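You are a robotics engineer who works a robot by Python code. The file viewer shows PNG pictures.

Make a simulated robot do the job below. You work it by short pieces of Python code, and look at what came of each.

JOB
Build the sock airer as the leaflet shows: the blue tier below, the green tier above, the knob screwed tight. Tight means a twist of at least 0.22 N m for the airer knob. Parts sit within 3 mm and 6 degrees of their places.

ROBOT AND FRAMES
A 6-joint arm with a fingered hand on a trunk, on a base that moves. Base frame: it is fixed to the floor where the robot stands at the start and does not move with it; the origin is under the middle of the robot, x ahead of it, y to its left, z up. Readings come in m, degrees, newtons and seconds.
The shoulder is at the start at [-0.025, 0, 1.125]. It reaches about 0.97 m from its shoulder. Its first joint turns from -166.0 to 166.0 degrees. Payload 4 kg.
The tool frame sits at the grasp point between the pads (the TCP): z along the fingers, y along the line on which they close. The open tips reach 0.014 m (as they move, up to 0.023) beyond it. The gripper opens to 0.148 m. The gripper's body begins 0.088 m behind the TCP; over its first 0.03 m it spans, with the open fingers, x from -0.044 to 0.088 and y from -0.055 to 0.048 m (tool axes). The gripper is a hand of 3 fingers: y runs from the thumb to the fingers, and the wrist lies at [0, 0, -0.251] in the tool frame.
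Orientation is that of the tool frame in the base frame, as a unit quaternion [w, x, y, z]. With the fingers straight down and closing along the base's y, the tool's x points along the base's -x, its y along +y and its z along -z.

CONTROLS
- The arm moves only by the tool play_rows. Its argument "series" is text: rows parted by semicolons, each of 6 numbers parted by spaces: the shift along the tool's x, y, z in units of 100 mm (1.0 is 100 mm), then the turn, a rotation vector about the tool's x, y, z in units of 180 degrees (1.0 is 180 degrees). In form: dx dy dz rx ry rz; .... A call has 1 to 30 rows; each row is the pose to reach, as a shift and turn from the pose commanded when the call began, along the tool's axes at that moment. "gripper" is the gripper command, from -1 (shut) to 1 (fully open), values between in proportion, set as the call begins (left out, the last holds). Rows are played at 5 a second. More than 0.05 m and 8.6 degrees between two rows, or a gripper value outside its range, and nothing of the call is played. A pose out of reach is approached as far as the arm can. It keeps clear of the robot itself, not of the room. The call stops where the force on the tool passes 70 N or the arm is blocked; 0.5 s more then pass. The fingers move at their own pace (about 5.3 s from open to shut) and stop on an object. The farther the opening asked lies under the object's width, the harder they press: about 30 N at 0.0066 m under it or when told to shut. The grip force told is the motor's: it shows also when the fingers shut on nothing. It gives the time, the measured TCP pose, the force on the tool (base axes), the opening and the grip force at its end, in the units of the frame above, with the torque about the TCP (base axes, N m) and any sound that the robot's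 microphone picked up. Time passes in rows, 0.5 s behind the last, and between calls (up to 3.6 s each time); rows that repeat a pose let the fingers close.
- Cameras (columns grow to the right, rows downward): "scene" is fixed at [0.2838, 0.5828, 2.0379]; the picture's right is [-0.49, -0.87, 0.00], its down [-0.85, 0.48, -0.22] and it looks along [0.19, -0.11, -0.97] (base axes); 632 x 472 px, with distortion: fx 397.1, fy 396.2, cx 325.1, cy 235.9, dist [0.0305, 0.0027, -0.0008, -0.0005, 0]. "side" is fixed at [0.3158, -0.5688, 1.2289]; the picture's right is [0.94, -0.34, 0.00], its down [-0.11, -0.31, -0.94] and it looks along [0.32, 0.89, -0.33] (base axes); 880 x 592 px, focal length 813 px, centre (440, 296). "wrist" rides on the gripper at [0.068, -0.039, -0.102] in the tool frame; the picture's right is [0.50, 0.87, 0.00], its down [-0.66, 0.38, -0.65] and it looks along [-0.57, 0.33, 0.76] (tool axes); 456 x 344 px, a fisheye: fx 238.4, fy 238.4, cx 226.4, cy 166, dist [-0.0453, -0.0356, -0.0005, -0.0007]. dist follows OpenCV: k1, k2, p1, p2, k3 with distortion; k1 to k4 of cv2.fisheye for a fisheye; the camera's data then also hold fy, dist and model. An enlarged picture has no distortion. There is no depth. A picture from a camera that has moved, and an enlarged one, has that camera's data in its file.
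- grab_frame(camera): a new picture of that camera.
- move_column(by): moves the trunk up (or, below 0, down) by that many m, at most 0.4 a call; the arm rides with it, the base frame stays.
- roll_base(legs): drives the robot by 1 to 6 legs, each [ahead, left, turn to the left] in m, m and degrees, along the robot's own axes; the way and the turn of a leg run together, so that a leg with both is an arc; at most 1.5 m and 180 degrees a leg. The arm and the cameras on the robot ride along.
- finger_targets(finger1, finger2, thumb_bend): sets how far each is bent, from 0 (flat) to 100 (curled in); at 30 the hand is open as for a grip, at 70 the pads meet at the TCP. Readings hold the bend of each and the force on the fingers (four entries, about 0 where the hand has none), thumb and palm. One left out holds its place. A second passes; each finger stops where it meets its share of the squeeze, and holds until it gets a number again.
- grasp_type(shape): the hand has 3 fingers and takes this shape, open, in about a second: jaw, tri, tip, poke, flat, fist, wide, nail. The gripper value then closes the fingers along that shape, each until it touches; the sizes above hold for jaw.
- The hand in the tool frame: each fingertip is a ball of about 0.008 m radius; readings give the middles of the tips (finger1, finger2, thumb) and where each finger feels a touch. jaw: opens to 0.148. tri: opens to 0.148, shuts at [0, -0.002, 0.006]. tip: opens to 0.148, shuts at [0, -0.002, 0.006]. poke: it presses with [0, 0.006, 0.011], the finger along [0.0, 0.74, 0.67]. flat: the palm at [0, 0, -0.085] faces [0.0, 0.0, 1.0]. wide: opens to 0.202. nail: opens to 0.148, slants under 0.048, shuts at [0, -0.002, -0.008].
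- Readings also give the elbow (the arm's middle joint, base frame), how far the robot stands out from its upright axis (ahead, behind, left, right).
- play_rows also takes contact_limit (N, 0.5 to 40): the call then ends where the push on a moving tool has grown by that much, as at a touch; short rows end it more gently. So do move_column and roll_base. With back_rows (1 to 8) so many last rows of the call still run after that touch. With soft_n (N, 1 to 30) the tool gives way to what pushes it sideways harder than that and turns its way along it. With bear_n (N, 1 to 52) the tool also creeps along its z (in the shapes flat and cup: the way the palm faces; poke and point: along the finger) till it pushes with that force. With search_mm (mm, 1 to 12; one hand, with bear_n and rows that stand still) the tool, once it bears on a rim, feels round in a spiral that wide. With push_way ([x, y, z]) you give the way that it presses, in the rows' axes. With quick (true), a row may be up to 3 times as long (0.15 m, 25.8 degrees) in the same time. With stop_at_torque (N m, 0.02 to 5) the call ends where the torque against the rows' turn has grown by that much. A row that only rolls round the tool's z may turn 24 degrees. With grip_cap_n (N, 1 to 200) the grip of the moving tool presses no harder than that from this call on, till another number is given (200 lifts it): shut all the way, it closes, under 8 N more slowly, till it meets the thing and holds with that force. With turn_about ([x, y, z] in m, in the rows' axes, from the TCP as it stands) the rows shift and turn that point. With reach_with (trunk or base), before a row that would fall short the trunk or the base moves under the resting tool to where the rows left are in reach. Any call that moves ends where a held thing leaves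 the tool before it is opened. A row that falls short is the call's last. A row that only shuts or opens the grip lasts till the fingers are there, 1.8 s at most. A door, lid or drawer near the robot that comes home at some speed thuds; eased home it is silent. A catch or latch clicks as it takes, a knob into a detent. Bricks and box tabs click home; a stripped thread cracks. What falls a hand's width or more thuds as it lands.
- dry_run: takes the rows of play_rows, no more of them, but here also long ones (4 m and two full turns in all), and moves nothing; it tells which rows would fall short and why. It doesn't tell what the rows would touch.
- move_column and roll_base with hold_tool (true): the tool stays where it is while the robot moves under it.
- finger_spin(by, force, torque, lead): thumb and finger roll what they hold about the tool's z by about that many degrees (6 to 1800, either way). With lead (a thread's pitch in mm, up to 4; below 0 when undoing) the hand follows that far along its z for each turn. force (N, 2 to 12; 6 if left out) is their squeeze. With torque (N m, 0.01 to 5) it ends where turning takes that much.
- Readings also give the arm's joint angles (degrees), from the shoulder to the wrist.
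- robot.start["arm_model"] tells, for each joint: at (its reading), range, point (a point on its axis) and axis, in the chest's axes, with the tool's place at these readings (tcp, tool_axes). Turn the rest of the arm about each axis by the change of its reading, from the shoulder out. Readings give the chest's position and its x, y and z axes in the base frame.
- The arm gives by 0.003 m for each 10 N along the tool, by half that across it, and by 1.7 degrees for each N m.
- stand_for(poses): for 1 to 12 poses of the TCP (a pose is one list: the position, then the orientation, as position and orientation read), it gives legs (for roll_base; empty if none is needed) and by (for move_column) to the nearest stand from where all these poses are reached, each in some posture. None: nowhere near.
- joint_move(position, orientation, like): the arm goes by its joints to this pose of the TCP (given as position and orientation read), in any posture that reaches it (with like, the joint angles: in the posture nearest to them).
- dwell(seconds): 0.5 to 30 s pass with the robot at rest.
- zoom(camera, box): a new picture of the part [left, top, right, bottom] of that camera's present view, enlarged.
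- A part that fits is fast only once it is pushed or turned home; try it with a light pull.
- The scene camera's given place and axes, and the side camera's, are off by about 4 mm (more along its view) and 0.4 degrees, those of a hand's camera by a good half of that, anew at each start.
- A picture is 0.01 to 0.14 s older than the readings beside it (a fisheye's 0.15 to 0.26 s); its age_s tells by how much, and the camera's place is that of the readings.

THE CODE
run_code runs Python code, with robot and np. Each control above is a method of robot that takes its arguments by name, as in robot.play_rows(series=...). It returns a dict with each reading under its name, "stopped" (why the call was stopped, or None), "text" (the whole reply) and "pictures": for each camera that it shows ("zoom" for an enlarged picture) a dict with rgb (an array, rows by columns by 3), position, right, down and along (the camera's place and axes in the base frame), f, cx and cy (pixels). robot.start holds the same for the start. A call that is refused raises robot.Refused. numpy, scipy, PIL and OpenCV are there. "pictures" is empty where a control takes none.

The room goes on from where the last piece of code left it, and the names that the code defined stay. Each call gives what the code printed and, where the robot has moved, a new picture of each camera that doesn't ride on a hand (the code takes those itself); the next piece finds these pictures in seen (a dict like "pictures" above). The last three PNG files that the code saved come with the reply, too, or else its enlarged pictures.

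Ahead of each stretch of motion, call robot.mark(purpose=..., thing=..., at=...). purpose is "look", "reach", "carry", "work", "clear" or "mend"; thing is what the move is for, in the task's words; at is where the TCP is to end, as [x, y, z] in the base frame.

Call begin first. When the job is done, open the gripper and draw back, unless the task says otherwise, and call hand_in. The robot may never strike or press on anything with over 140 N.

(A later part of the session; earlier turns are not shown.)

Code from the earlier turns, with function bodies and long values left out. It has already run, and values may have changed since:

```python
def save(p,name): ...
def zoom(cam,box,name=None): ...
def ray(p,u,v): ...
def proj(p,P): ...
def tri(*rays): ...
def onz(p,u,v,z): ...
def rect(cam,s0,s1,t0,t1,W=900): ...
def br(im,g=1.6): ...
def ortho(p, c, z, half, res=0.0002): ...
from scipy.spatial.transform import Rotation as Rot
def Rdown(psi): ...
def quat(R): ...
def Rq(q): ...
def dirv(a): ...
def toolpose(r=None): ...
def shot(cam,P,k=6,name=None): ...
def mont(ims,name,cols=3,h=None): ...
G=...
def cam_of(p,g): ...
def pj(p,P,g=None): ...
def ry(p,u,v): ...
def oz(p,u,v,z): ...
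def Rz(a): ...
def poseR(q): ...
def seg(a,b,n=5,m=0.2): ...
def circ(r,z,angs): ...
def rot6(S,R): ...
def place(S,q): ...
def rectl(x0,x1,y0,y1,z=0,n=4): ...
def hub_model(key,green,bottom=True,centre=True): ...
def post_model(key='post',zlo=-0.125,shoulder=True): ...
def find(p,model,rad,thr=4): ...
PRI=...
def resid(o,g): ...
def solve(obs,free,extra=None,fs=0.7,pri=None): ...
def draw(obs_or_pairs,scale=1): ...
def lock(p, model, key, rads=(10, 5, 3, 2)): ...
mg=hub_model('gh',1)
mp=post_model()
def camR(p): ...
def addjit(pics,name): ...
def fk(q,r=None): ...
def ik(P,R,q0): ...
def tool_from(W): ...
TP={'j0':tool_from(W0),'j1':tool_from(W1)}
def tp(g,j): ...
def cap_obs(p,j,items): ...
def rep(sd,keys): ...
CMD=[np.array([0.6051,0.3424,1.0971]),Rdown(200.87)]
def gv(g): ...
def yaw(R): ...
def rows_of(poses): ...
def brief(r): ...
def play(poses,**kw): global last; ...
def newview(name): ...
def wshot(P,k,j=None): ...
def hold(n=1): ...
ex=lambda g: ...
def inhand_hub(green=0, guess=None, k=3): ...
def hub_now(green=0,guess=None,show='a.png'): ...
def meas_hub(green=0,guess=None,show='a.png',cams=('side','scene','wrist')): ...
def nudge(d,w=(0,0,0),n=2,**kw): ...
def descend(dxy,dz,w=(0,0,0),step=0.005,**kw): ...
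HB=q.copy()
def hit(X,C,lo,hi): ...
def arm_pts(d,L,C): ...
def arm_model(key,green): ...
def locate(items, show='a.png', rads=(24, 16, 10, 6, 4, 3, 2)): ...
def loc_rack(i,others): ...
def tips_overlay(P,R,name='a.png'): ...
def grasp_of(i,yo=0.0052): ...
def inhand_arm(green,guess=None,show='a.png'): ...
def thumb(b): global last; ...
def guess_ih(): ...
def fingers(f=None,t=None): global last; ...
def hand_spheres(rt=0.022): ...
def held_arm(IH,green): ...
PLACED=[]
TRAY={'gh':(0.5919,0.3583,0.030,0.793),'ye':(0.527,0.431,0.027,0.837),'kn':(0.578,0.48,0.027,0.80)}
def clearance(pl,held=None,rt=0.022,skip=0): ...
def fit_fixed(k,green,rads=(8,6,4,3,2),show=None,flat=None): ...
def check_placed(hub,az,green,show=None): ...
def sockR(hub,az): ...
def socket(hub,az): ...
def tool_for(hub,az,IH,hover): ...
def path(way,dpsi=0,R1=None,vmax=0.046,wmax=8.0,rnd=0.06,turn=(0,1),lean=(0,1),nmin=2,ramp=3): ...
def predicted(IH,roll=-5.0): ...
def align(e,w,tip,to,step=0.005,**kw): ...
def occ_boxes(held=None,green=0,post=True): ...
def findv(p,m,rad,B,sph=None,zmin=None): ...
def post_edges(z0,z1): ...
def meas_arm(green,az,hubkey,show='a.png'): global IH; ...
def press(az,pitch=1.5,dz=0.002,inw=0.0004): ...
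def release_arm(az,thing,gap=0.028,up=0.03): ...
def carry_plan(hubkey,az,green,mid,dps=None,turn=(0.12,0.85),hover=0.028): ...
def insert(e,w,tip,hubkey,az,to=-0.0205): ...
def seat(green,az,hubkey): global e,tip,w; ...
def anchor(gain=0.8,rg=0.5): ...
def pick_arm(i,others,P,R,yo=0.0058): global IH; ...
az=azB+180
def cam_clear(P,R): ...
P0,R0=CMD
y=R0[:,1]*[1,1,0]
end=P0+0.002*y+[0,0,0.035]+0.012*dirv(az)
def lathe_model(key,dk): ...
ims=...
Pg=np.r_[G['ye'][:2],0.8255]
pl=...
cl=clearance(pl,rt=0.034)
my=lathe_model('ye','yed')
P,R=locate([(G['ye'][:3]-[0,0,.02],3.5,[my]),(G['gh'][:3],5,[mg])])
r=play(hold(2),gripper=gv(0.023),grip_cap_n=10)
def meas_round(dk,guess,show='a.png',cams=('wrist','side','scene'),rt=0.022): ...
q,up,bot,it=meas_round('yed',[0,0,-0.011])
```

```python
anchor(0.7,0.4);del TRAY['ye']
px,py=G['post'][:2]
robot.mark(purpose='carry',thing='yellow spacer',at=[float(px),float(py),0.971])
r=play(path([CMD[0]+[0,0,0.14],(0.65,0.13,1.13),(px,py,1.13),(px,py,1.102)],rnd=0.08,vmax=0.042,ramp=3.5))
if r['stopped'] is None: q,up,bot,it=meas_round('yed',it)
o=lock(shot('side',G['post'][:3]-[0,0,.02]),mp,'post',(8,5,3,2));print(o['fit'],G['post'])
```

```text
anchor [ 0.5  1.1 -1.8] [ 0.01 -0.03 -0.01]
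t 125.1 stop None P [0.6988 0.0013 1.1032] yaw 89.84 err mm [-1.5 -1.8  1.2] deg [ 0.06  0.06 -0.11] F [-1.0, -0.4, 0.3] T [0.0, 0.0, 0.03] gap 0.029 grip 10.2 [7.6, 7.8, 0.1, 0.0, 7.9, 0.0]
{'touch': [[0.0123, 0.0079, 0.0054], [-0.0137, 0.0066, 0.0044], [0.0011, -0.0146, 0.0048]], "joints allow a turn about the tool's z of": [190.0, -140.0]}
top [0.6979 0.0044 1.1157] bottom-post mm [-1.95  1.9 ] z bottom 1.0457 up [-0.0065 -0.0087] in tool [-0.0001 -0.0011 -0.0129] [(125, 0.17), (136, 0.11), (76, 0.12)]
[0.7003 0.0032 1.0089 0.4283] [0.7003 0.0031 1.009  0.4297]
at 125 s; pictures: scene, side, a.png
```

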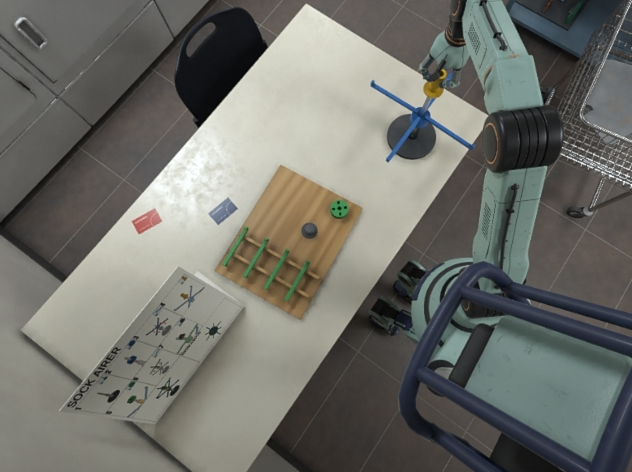

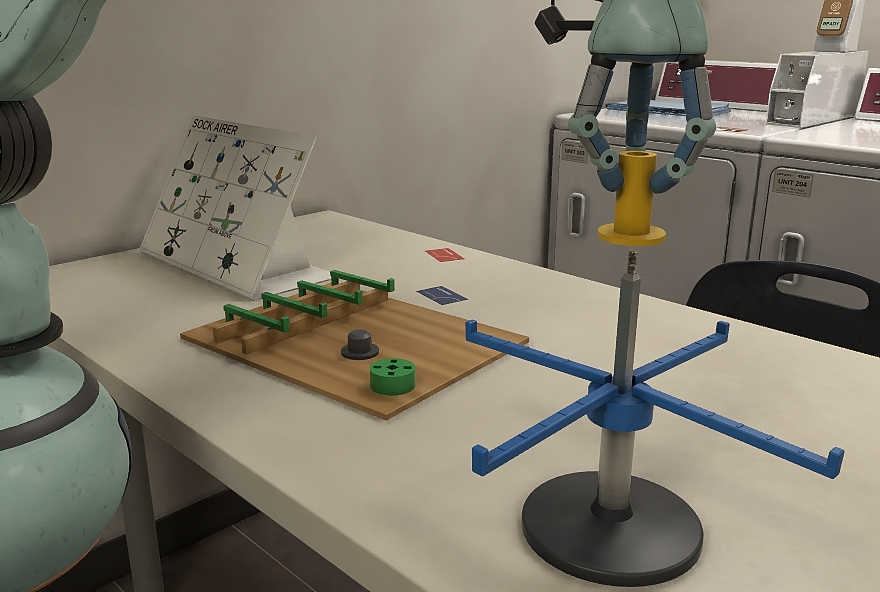

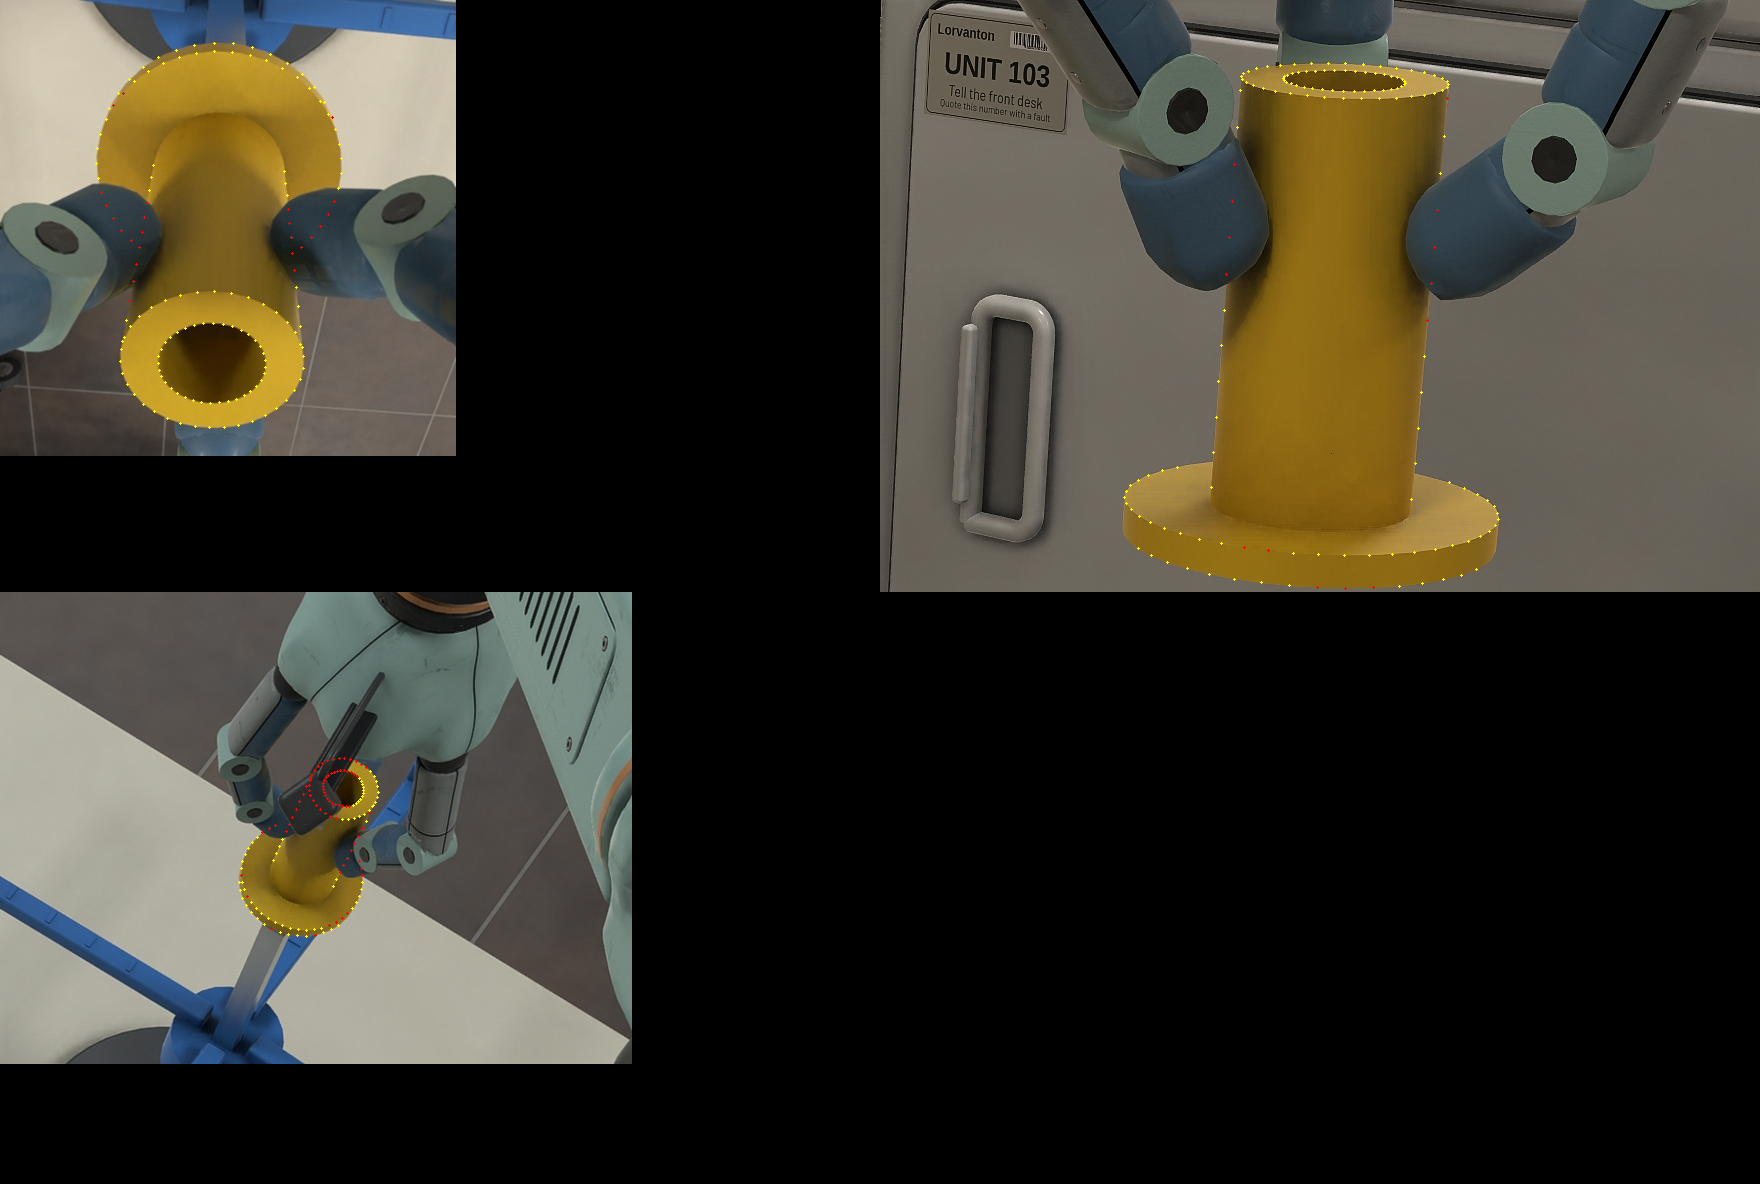

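```python
def centre(up,bot,dz,gain=0.9,rg=0.8,step=0.006,**kw):
    w=np.cross(up,[0,0,1.])*rg;Pt=tp(G,'jt')[0];dR=Rot.from_rotvec(w).as_matrix()
    d=dR@(Pt-bot)+bot-Pt;d[:2]-=gain*(bot-G['post'][:3])[:2]
    return descend(d[:2],dz,w=w,step=step,**kw)
anchor()
centre(up,bot,1.018-bot[2],contact_limit=4)
q,up,bot,it=meas_round('yed',it)
```

```text
anchor [-1.3  1.4  0.8] [ 0.04  0.04 -0.02]
t 126.6 stop None P [0.7014 0.0014 1.0741] yaw 89.84 err mm [ 0.1 -1.5 -0.9] deg [-0.05 -0.25 -0.1 ] F [-0.2, 0.0, -1.2] T [-0.04, -0.03, 0.01] gap 0.029 grip 10.5 [7.5, 7.8, 0.0, 0.1, 7.8, 0.0]
{'touch': [[0.0117, 0.0088, 0.0058], [-0.0133, 0.0074, 0.0051], [0.0015, -0.015, 0.0054]], "joints allow a turn about the tool's z of": [190.0, -140.0]}
top [0.7005 0.0037 1.0866] bottom-post mm [0.52 0.65] z bottom 1.0166 up [-0.0035 -0.0005] in tool [-0.0001 -0.0011 -0.0128] [(124, 0.15), (130, 0.09), (75, 0.21)]
at 127 s; pictures: scene, side, a.png
```

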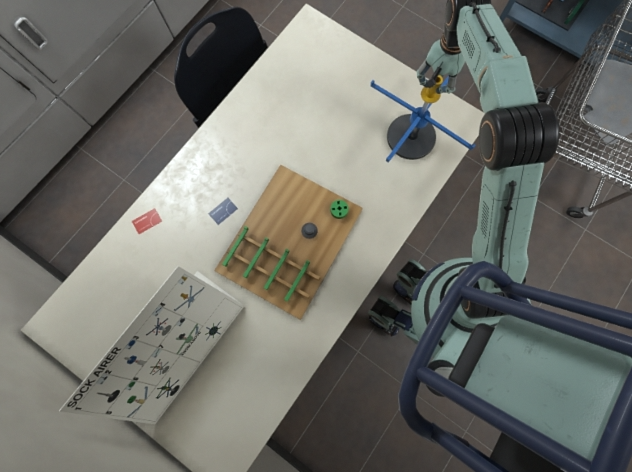

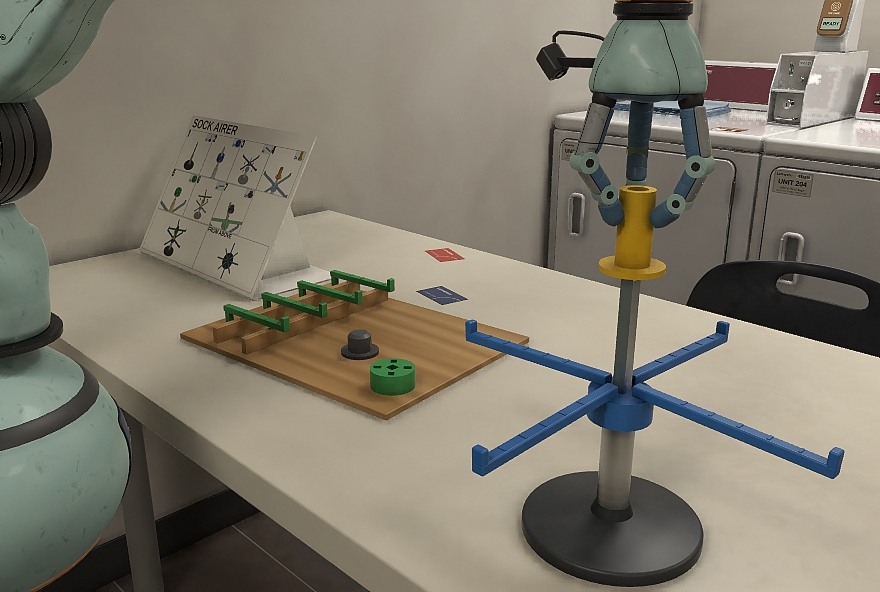

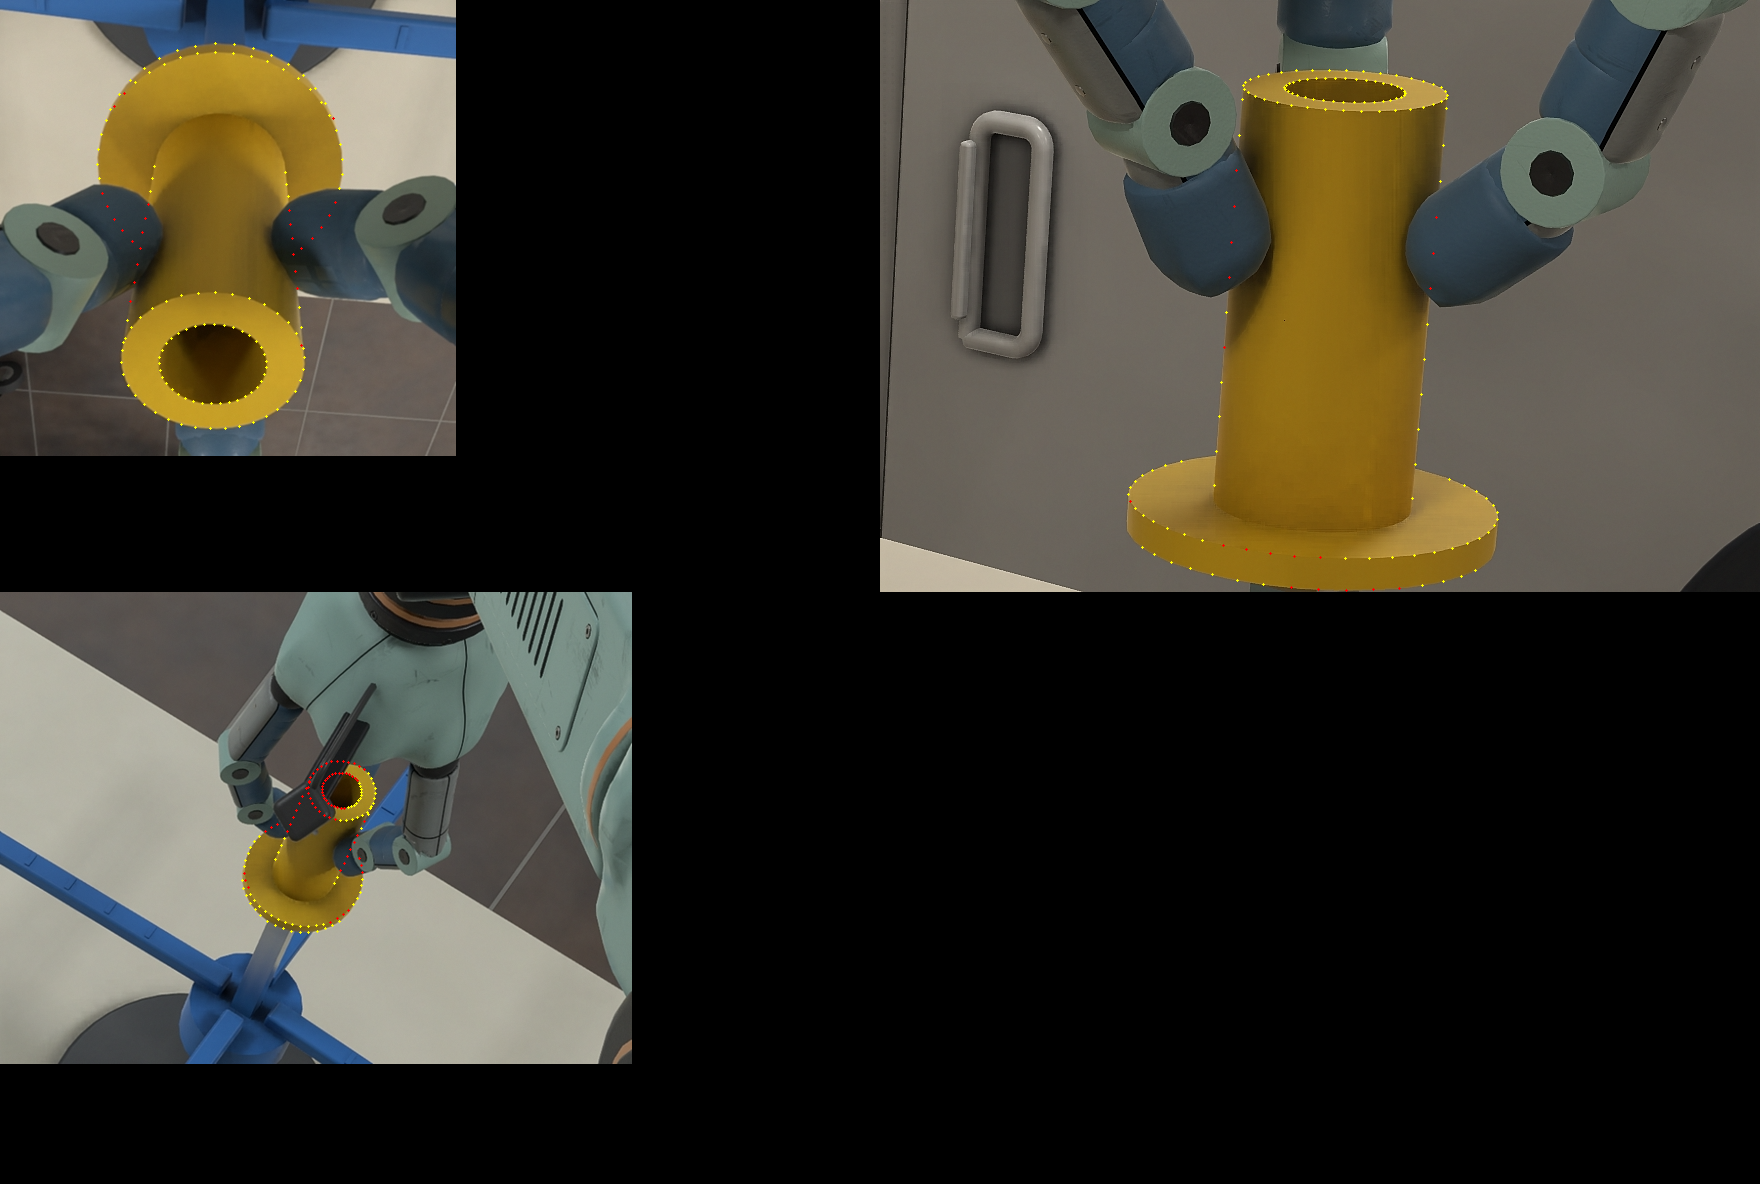

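```python
r=centre(up,bot,0.9115-bot[2],gain=0.9,rg=0.5,contact_limit=7)
q,up,bot,it=meas_round('yed',it)
```

```text
t 131.2 stop None P [0.7003 0.0001 0.9706] yaw 89.84 err mm [-0.6 -2.2  0.8] deg [-0.03 -0.35 -0.1 ] F [-0.9, -0.7, 2.9] T [0.04, 0.03, 0.01] gap 0.0286 grip 10.4 [7.5, 8.5, 0.0, 0.1, 8.5, 0.0]
{'touch': [[0.0124, 0.0076, 0.0053], [-0.0128, 0.0075, 0.0045], [0.0007, -0.0155, 0.0058]], "joints allow a turn about the tool's z of": [190.0, -140.0]}
top [0.7009 0.0032 0.9839] bottom-post mm [ 0.44 -0.43] z bottom 0.9139 up [0.0034 0.007 ] in tool [ 0.0002 -0.0008 -0.013 ] [(106, 0.23), (106, 0.18), (64, 0.23)]
at 131 s; pictures: scene, side, a.png
```

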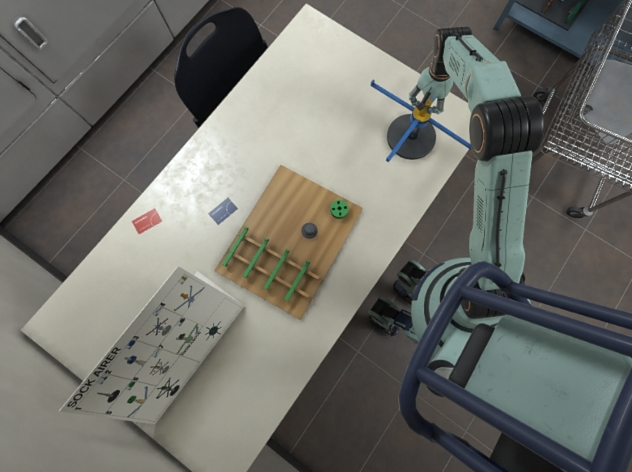

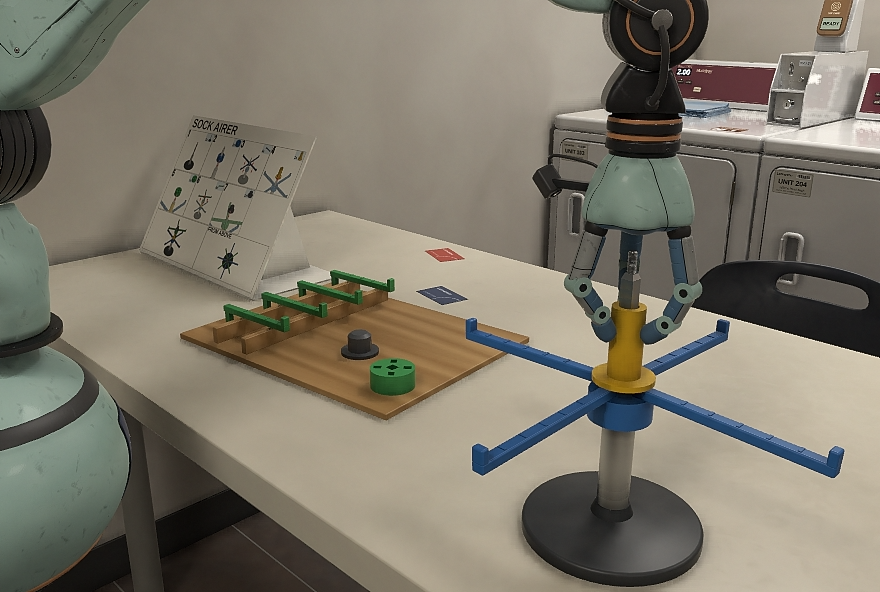

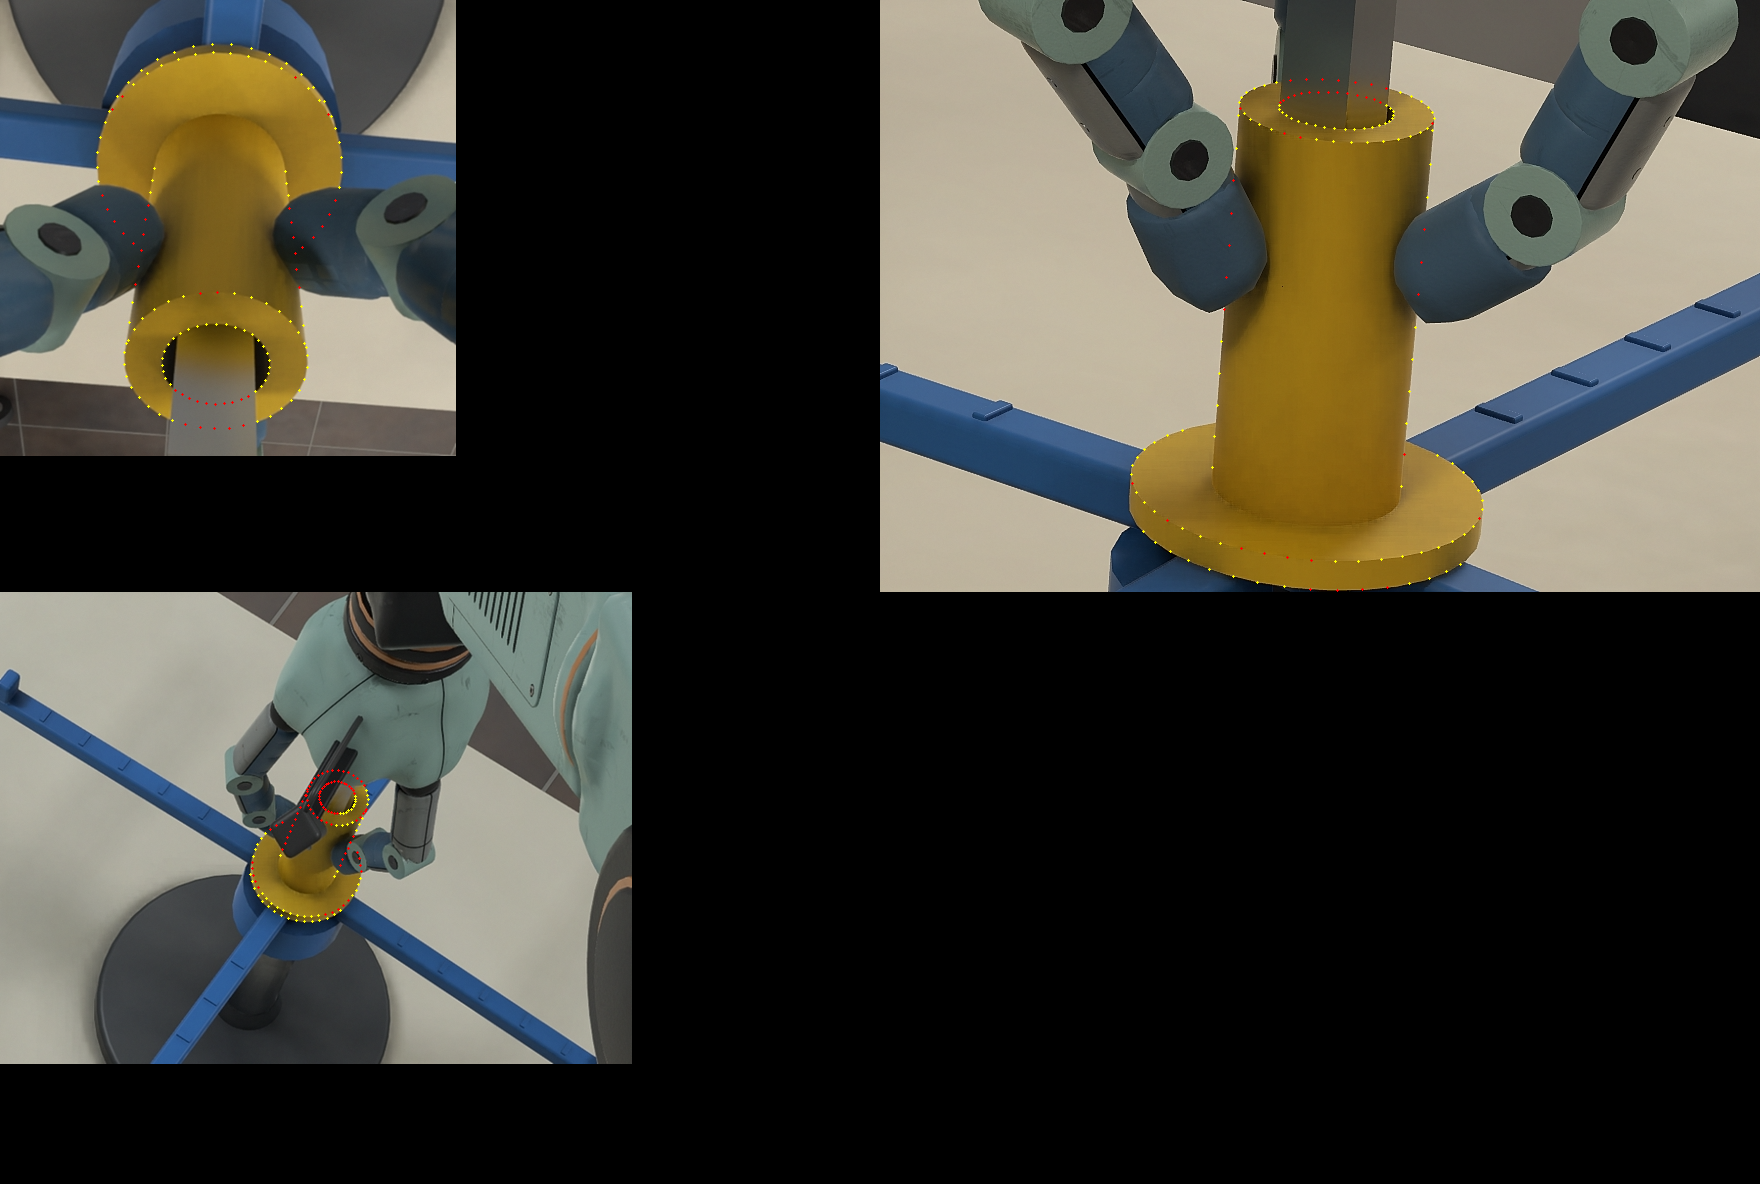

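```python
anchor(0.6,0.5)
top=np.r_[CMD[0][:2],1.075]
robot.mark(purpose='clear',thing='yellow spacer',at=[float(v) for v in top])
play(hold(1)+path([top],vmax=0.03,ramp=2.5),gripper=gv(0.080))
Pg=np.r_[G['gh'][:2],G['gh'][2]-0.0045]
pl=path([top+[-0.02,0.08,0.0],Pg+[0,0,0.17],Pg+[0,0,0.035]],dpsi=100-yaw(CMD[1]),R1=Rdown(100),ramp=3,rnd=0.08)
cl=clearance(pl,rt=0.048);print(len(pl),cl)
assert min(v[0] for v in cl.values())>0.005 and len(pl)<=30
robot.mark(purpose='reach',thing='green hub',at=[float(v) for v in Pg])
r=play(pl)
P,R=locate([(G['gh'][:3],3.5,[mg])])
print(Pg-P)
```

```text
anchor [0.8 0.5 1. ] [-0.08 -0.22  0.01]
t 134.0 stop None P [0.6997 0.0011 1.0731] yaw 89.68 err mm [-1.7 -1.5 -1.9] deg [ 0.01 -0.24 -0.27] F [-0.1, -0.9, 0.1] T [-0.01, -0.01, 0.01] gap 0.0794 grip 0.1 [0.0, 0.0, 0.0, 0.0, 0.0, 0.1]
{"joints allow a turn about the tool's z of": [190.0, -140.0]}
15 {'post': (0.02, 2), 'gh': (0.016, 14), 'kn': (0.048, 14)}
t 137.4 stop None P [0.5905 0.356  0.8219] yaw 100.14 err mm [-1.4 -2.3 -1.1] deg [0.06 0.25 0.14] F [0.4, 0.4, 1.1] T [0.04, -0.02, -0.03] gap 0.0795 grip 0.0 [0.1, 0.0, 0.0, 0.1, 0.0, 0.0]
{"joints allow a turn about the tool's z of": [160.0, -180.0]}
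tool [0.5904 0.3586 0.8222] yaw 100.20 z [-0.0061  0.001 ] jt [-0.0005  0.0008 -0.0012 -0.0009  0.0007  0.0029] med [np.float64(0.15)] vs CMD [-1.5  0.3 -0.8]
[ 0.0015 -0.0003 -0.0342]
at 137 s; pictures: scene, side, a.png
```

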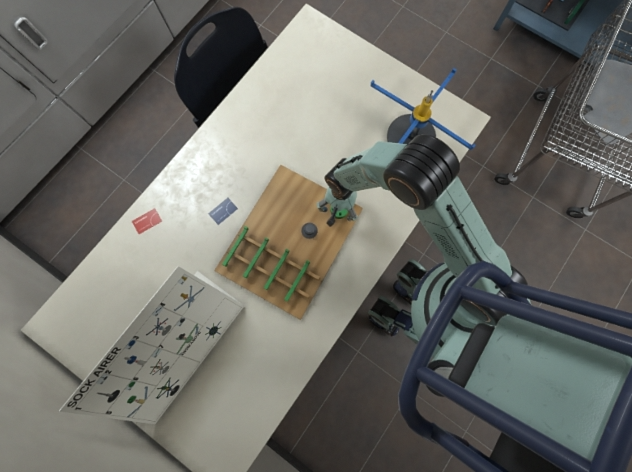

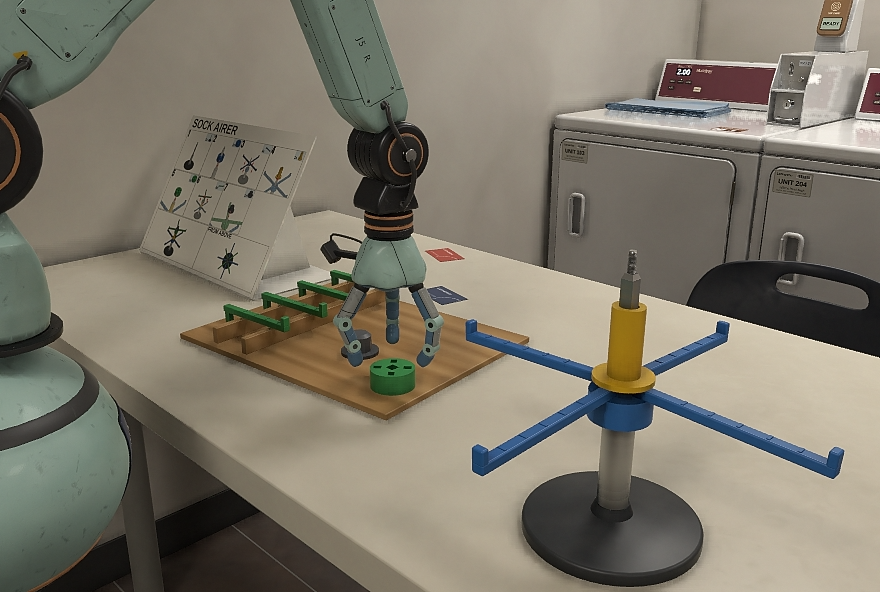

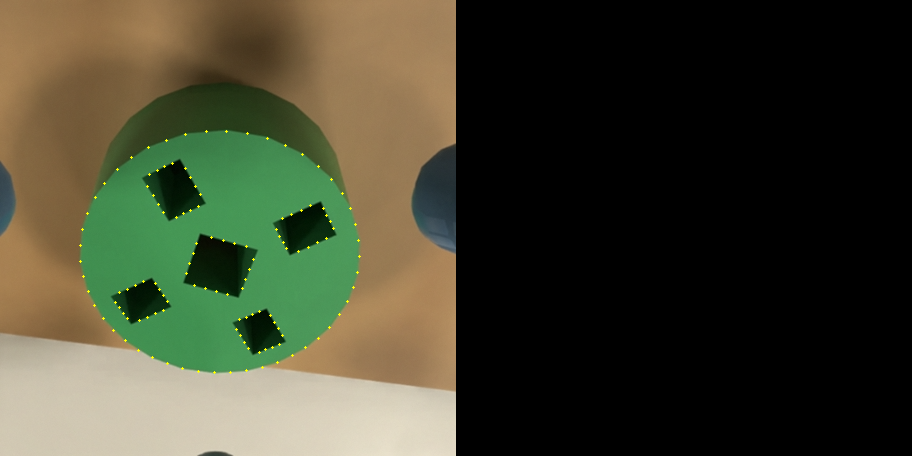

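```python
anchor(0.7,0.3)
play(path([Pg+[0,0,0.02],Pg],vmax=0.015,ramp=1.5))
r=play(hold(2),gripper=gv(0.051),grip_cap_n=10);print(r['fingertips'])
ih,o=inhand_hub(1,np.array([0,0,-.005,67.7-100.1]))
mont([o['im'],shot('side',Pg)['rgb']],'a.png',2)
```

```text
anchor [-1.5  0.3 -0.8] [0.06 0.35 0.2 ]
t 138.6 stop None P [0.5934 0.3571 0.7881] yaw 100.14 err mm [ 1.5 -1.2  0.1] deg [0.04 0.14 0.08] F [-0.2, 0.4, -0.2] T [0.0, 0.03, -0.01] gap 0.0795 grip 0.1 [0.0, 0.0, 0.0, 0.0, 0.0, 0.1]
{"joints allow a turn about the tool's z of": [160.0, -180.0]}
t 139.8 stop None P [0.5934 0.357  0.7878] yaw 100.14 err mm [ 1.5 -1.3 -0.2] deg [0.04 0.14 0.08] F [-0.3, 0.8, -0.3] T [0.0, -0.02, 0.03] gap 0.0552 grip 10.0 [8.0, 8.0, 0.1, 0.1, 8.3, 0.0]
{'mean force': [-0.04, 0.49, -0.01], 'touch': [[0.0248, 0.015, 0.0056], [-0.0252, 0.0145, 0.0051], [0.0001, -0.0294, 0.006]], "joints allow a turn about the tool's z of": [160.0, -180.0]}
[[0.0301, 0.0179, 0.0047], [-0.0294, 0.0177, 0.0055], [0.0005, -0.0339, 0.0061]]
in hand [  0.0008   0.      -0.005  -33.5663] up [-0.0005 -0.0052 -1.    ] med 0.12674562807071688 128
at 140 s; pictures: scene, side, a.png
```

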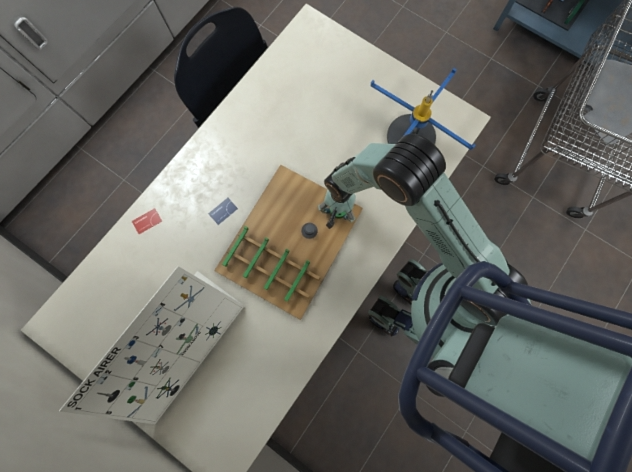

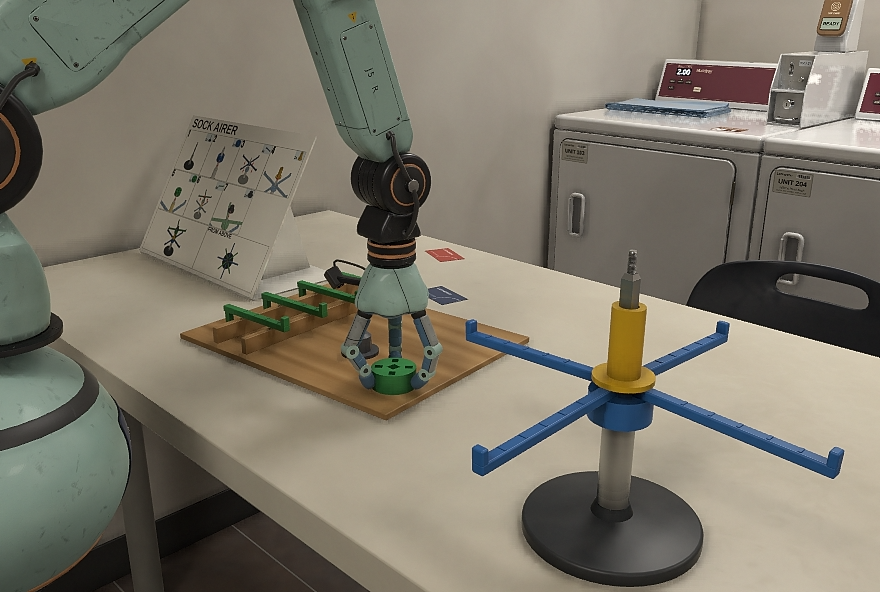

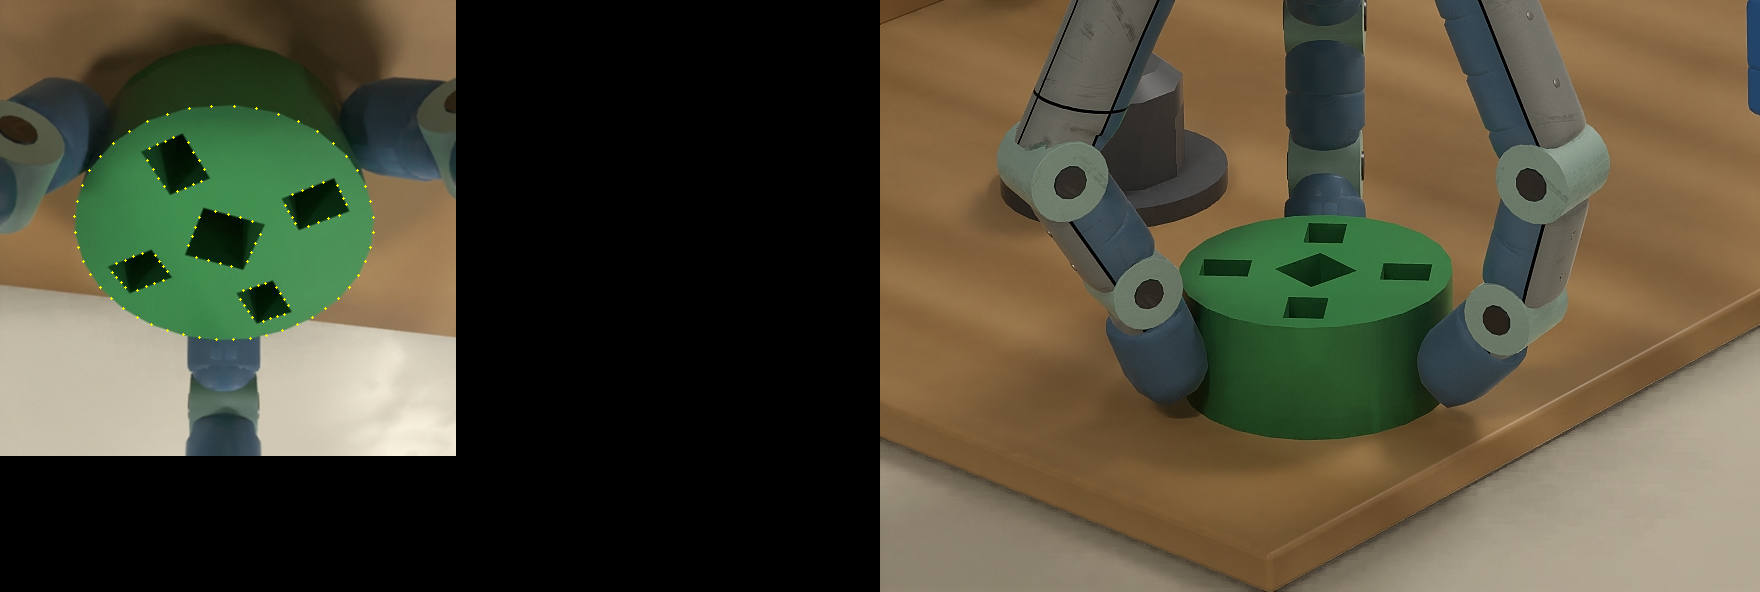

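```python
del TRAY['gh'];CMD[0]=CMD[0]+[0.0008,0.001,0]
robot.mark(purpose='carry',thing='green hub',at=[float(px),float(py),1.005])
r=play(path([CMD[0]+[0,0,0.17],(0.67,0.11,1.095),(px,py-0.0008,1.095),(px,py-0.0008,1.066)],dpsi=3.0,rnd=0.08,vmax=0.04,ramp=4))
if r['stopped'] is None:
    P,R=toolpose();q=meas_hub(1,np.r_[P+[0,0.003,0.005],np.radians(69.6),0,0])
```

```text
t 144.2 stop None P [0.6984 0.0018 1.0643] yaw 102.66 err mm [-1.9 -0.5 -1.7] deg [-0.05  0.22 -0.4 ] F [-0.5, 0.0, -0.2] T [0.01, 0.04, -0.01] gap 0.0553 grip 10.2 [8.6, 8.6, 0.0, 0.0, 8.1, 0.1]
{'touch': [[0.0253, 0.0156, 0.005], [-0.026, 0.015, 0.005], [0.0004, -0.0294, 0.0053]], "joints allow a turn about the tool's z of": [210.0, -130.0]}
hub [0.6998 0.0042 1.0699] off mm [-0.43  1.07] sd [0.05 0.06 0.02] yaw 44.88 up [-0.002  -0.0005]
at 144 s; pictures: scene, side, a.png
```

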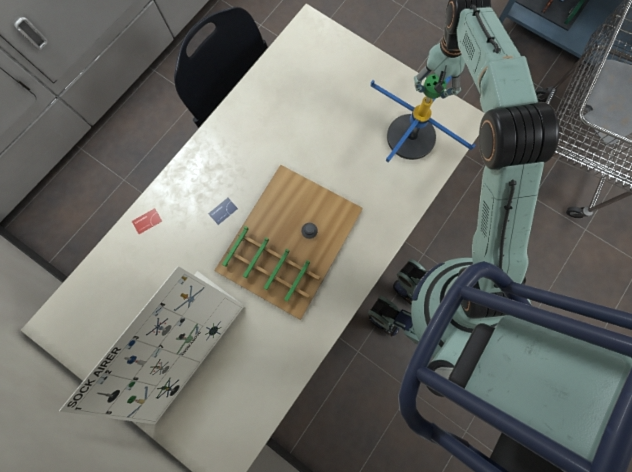

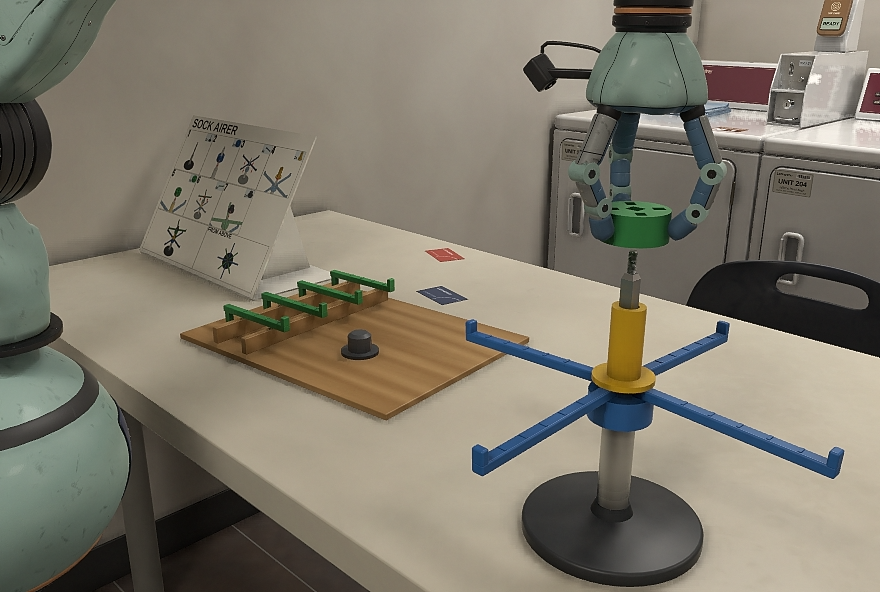

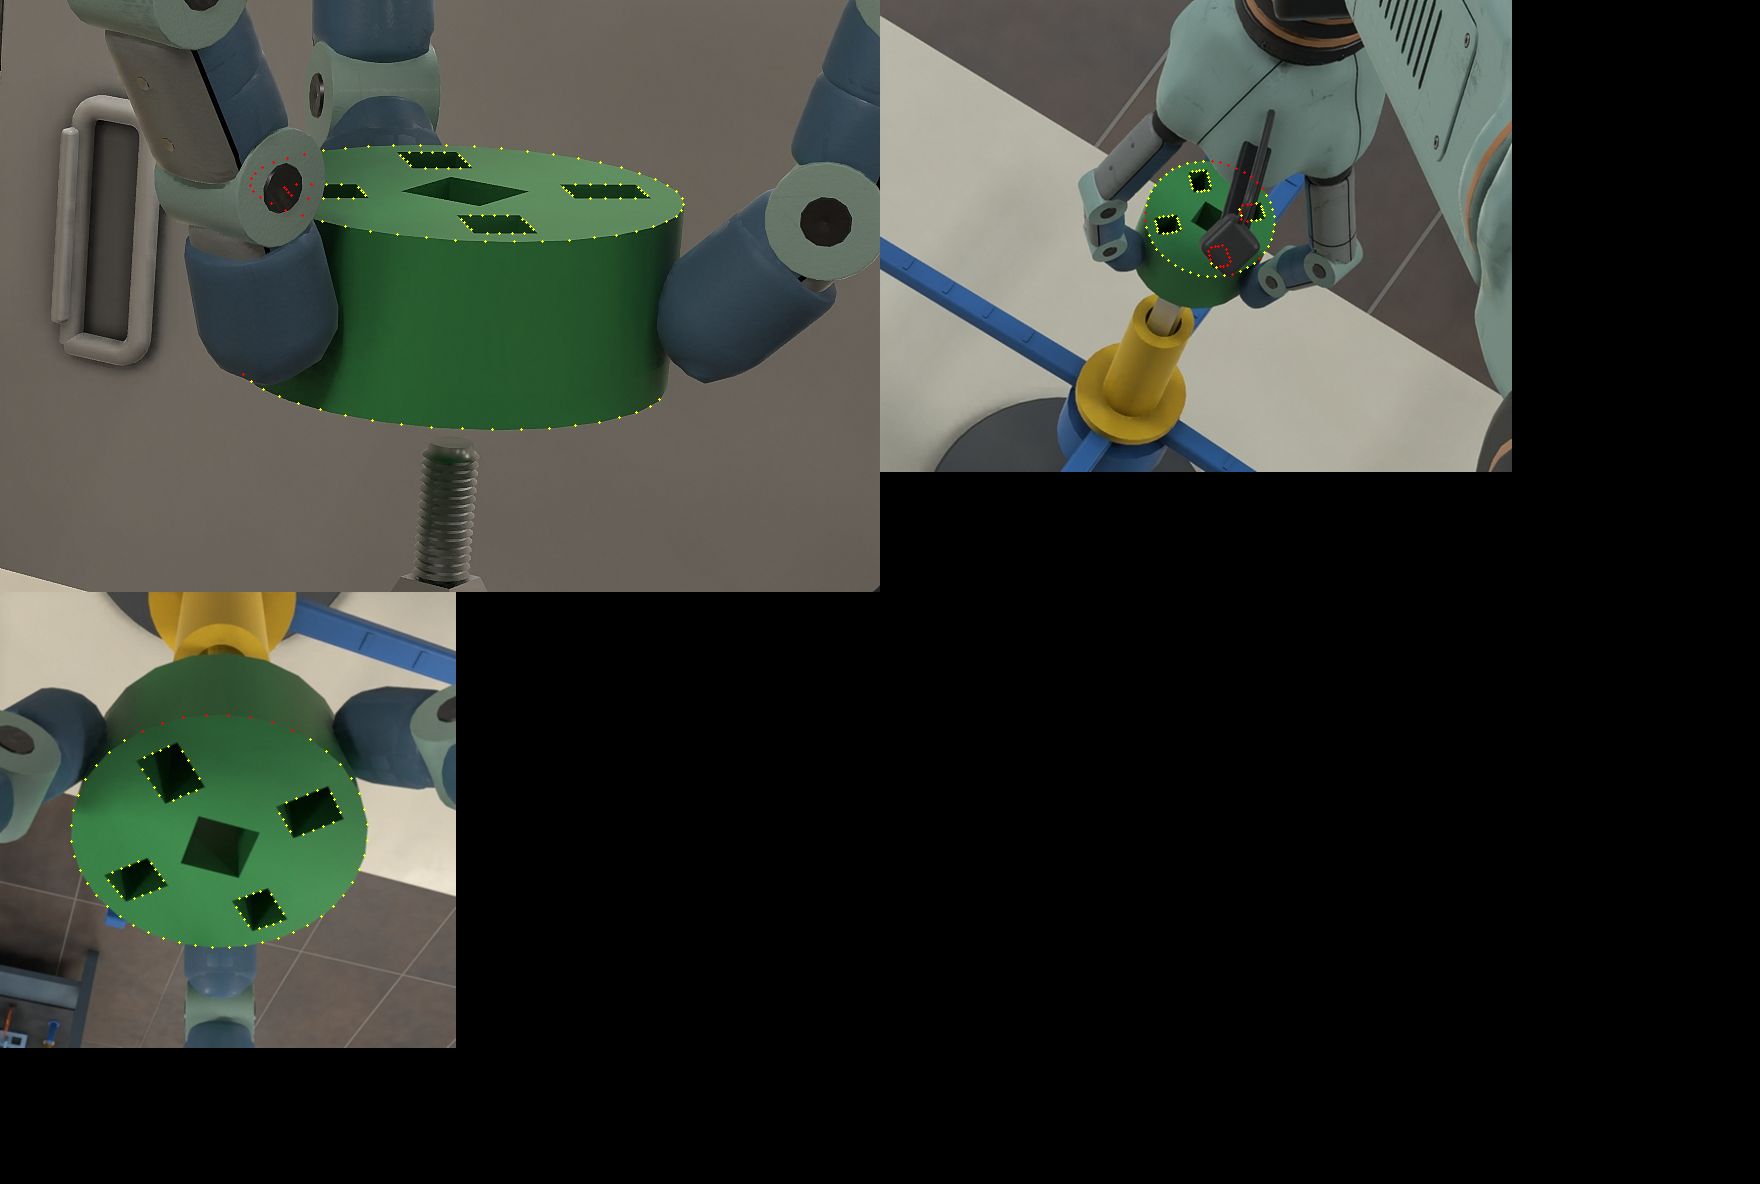

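```python
r=descend((0.0001,-0.0009),1.044-q[2],contact_limit=4)
q=meas_hub(1,np.r_[px,py,r['position'][2]+0.0055,q[3:]],show=None)
off=q[:2]-G['post'][:2]
if r['stopped'] is None and np.linalg.norm(off)<0.0018:
    r=descend(-0.85*off,1.0075-q[2],contact_limit=7)
    q=meas_hub(1,np.r_[px,py,r['position'][2]+0.0055,q[3:]])
```

```text
t 145.9 stop None P [ 0.6983 -0.0008  1.04  ] yaw 102.66 err mm [-2.1 -2.2 -0.1] deg [-0.05  0.22 -0.4 ] F [-0.7, 0.0, -0.6] T [0.03, 0.02, 0.03] gap 0.0553 grip 9.9 [8.7, 8.7, 0.0, 0.0, 7.9, 0.1]
{'touch': [[0.0248, 0.0166, 0.0053], [-0.0261, 0.0144, 0.0042], [0.0, -0.0298, 0.0057]], "joints allow a turn about the tool's z of": [210.0, -130.0]}
hub [0.7005 0.0027 1.0446] off mm [ 0.27 -0.45] sd [0.05 0.06 0.03] yaw 44.68 up [-0.0004 -0.0008]
t 147.9 stop None P [ 0.6982 -0.0002  1.0034] yaw 102.75 err mm [-1.9 -2.   0.4] deg [ 0.06 -0.02 -0.31] F [1.8, 1.2, 7.0] T [0.06, -0.05, 0.01] gap 0.0546 grip 9.8 [10.2, 9.3, 0.1, 0.1, 8.2, 0.0]
{'touch': [[0.0247, 0.016, 0.0055], [-0.025, 0.0165, 0.0048], [0.0002, -0.0279, 0.0051]], "joints allow a turn about the tool's z of": [210.0, -130.0]}
hub [0.7002 0.0029 1.0093] off mm [-0.1  -0.22] sd [0.05 0.06 0.03] yaw 44.9 up [ 0.001  -0.0005]
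at 148 s; pictures: scene, side, a.png
```

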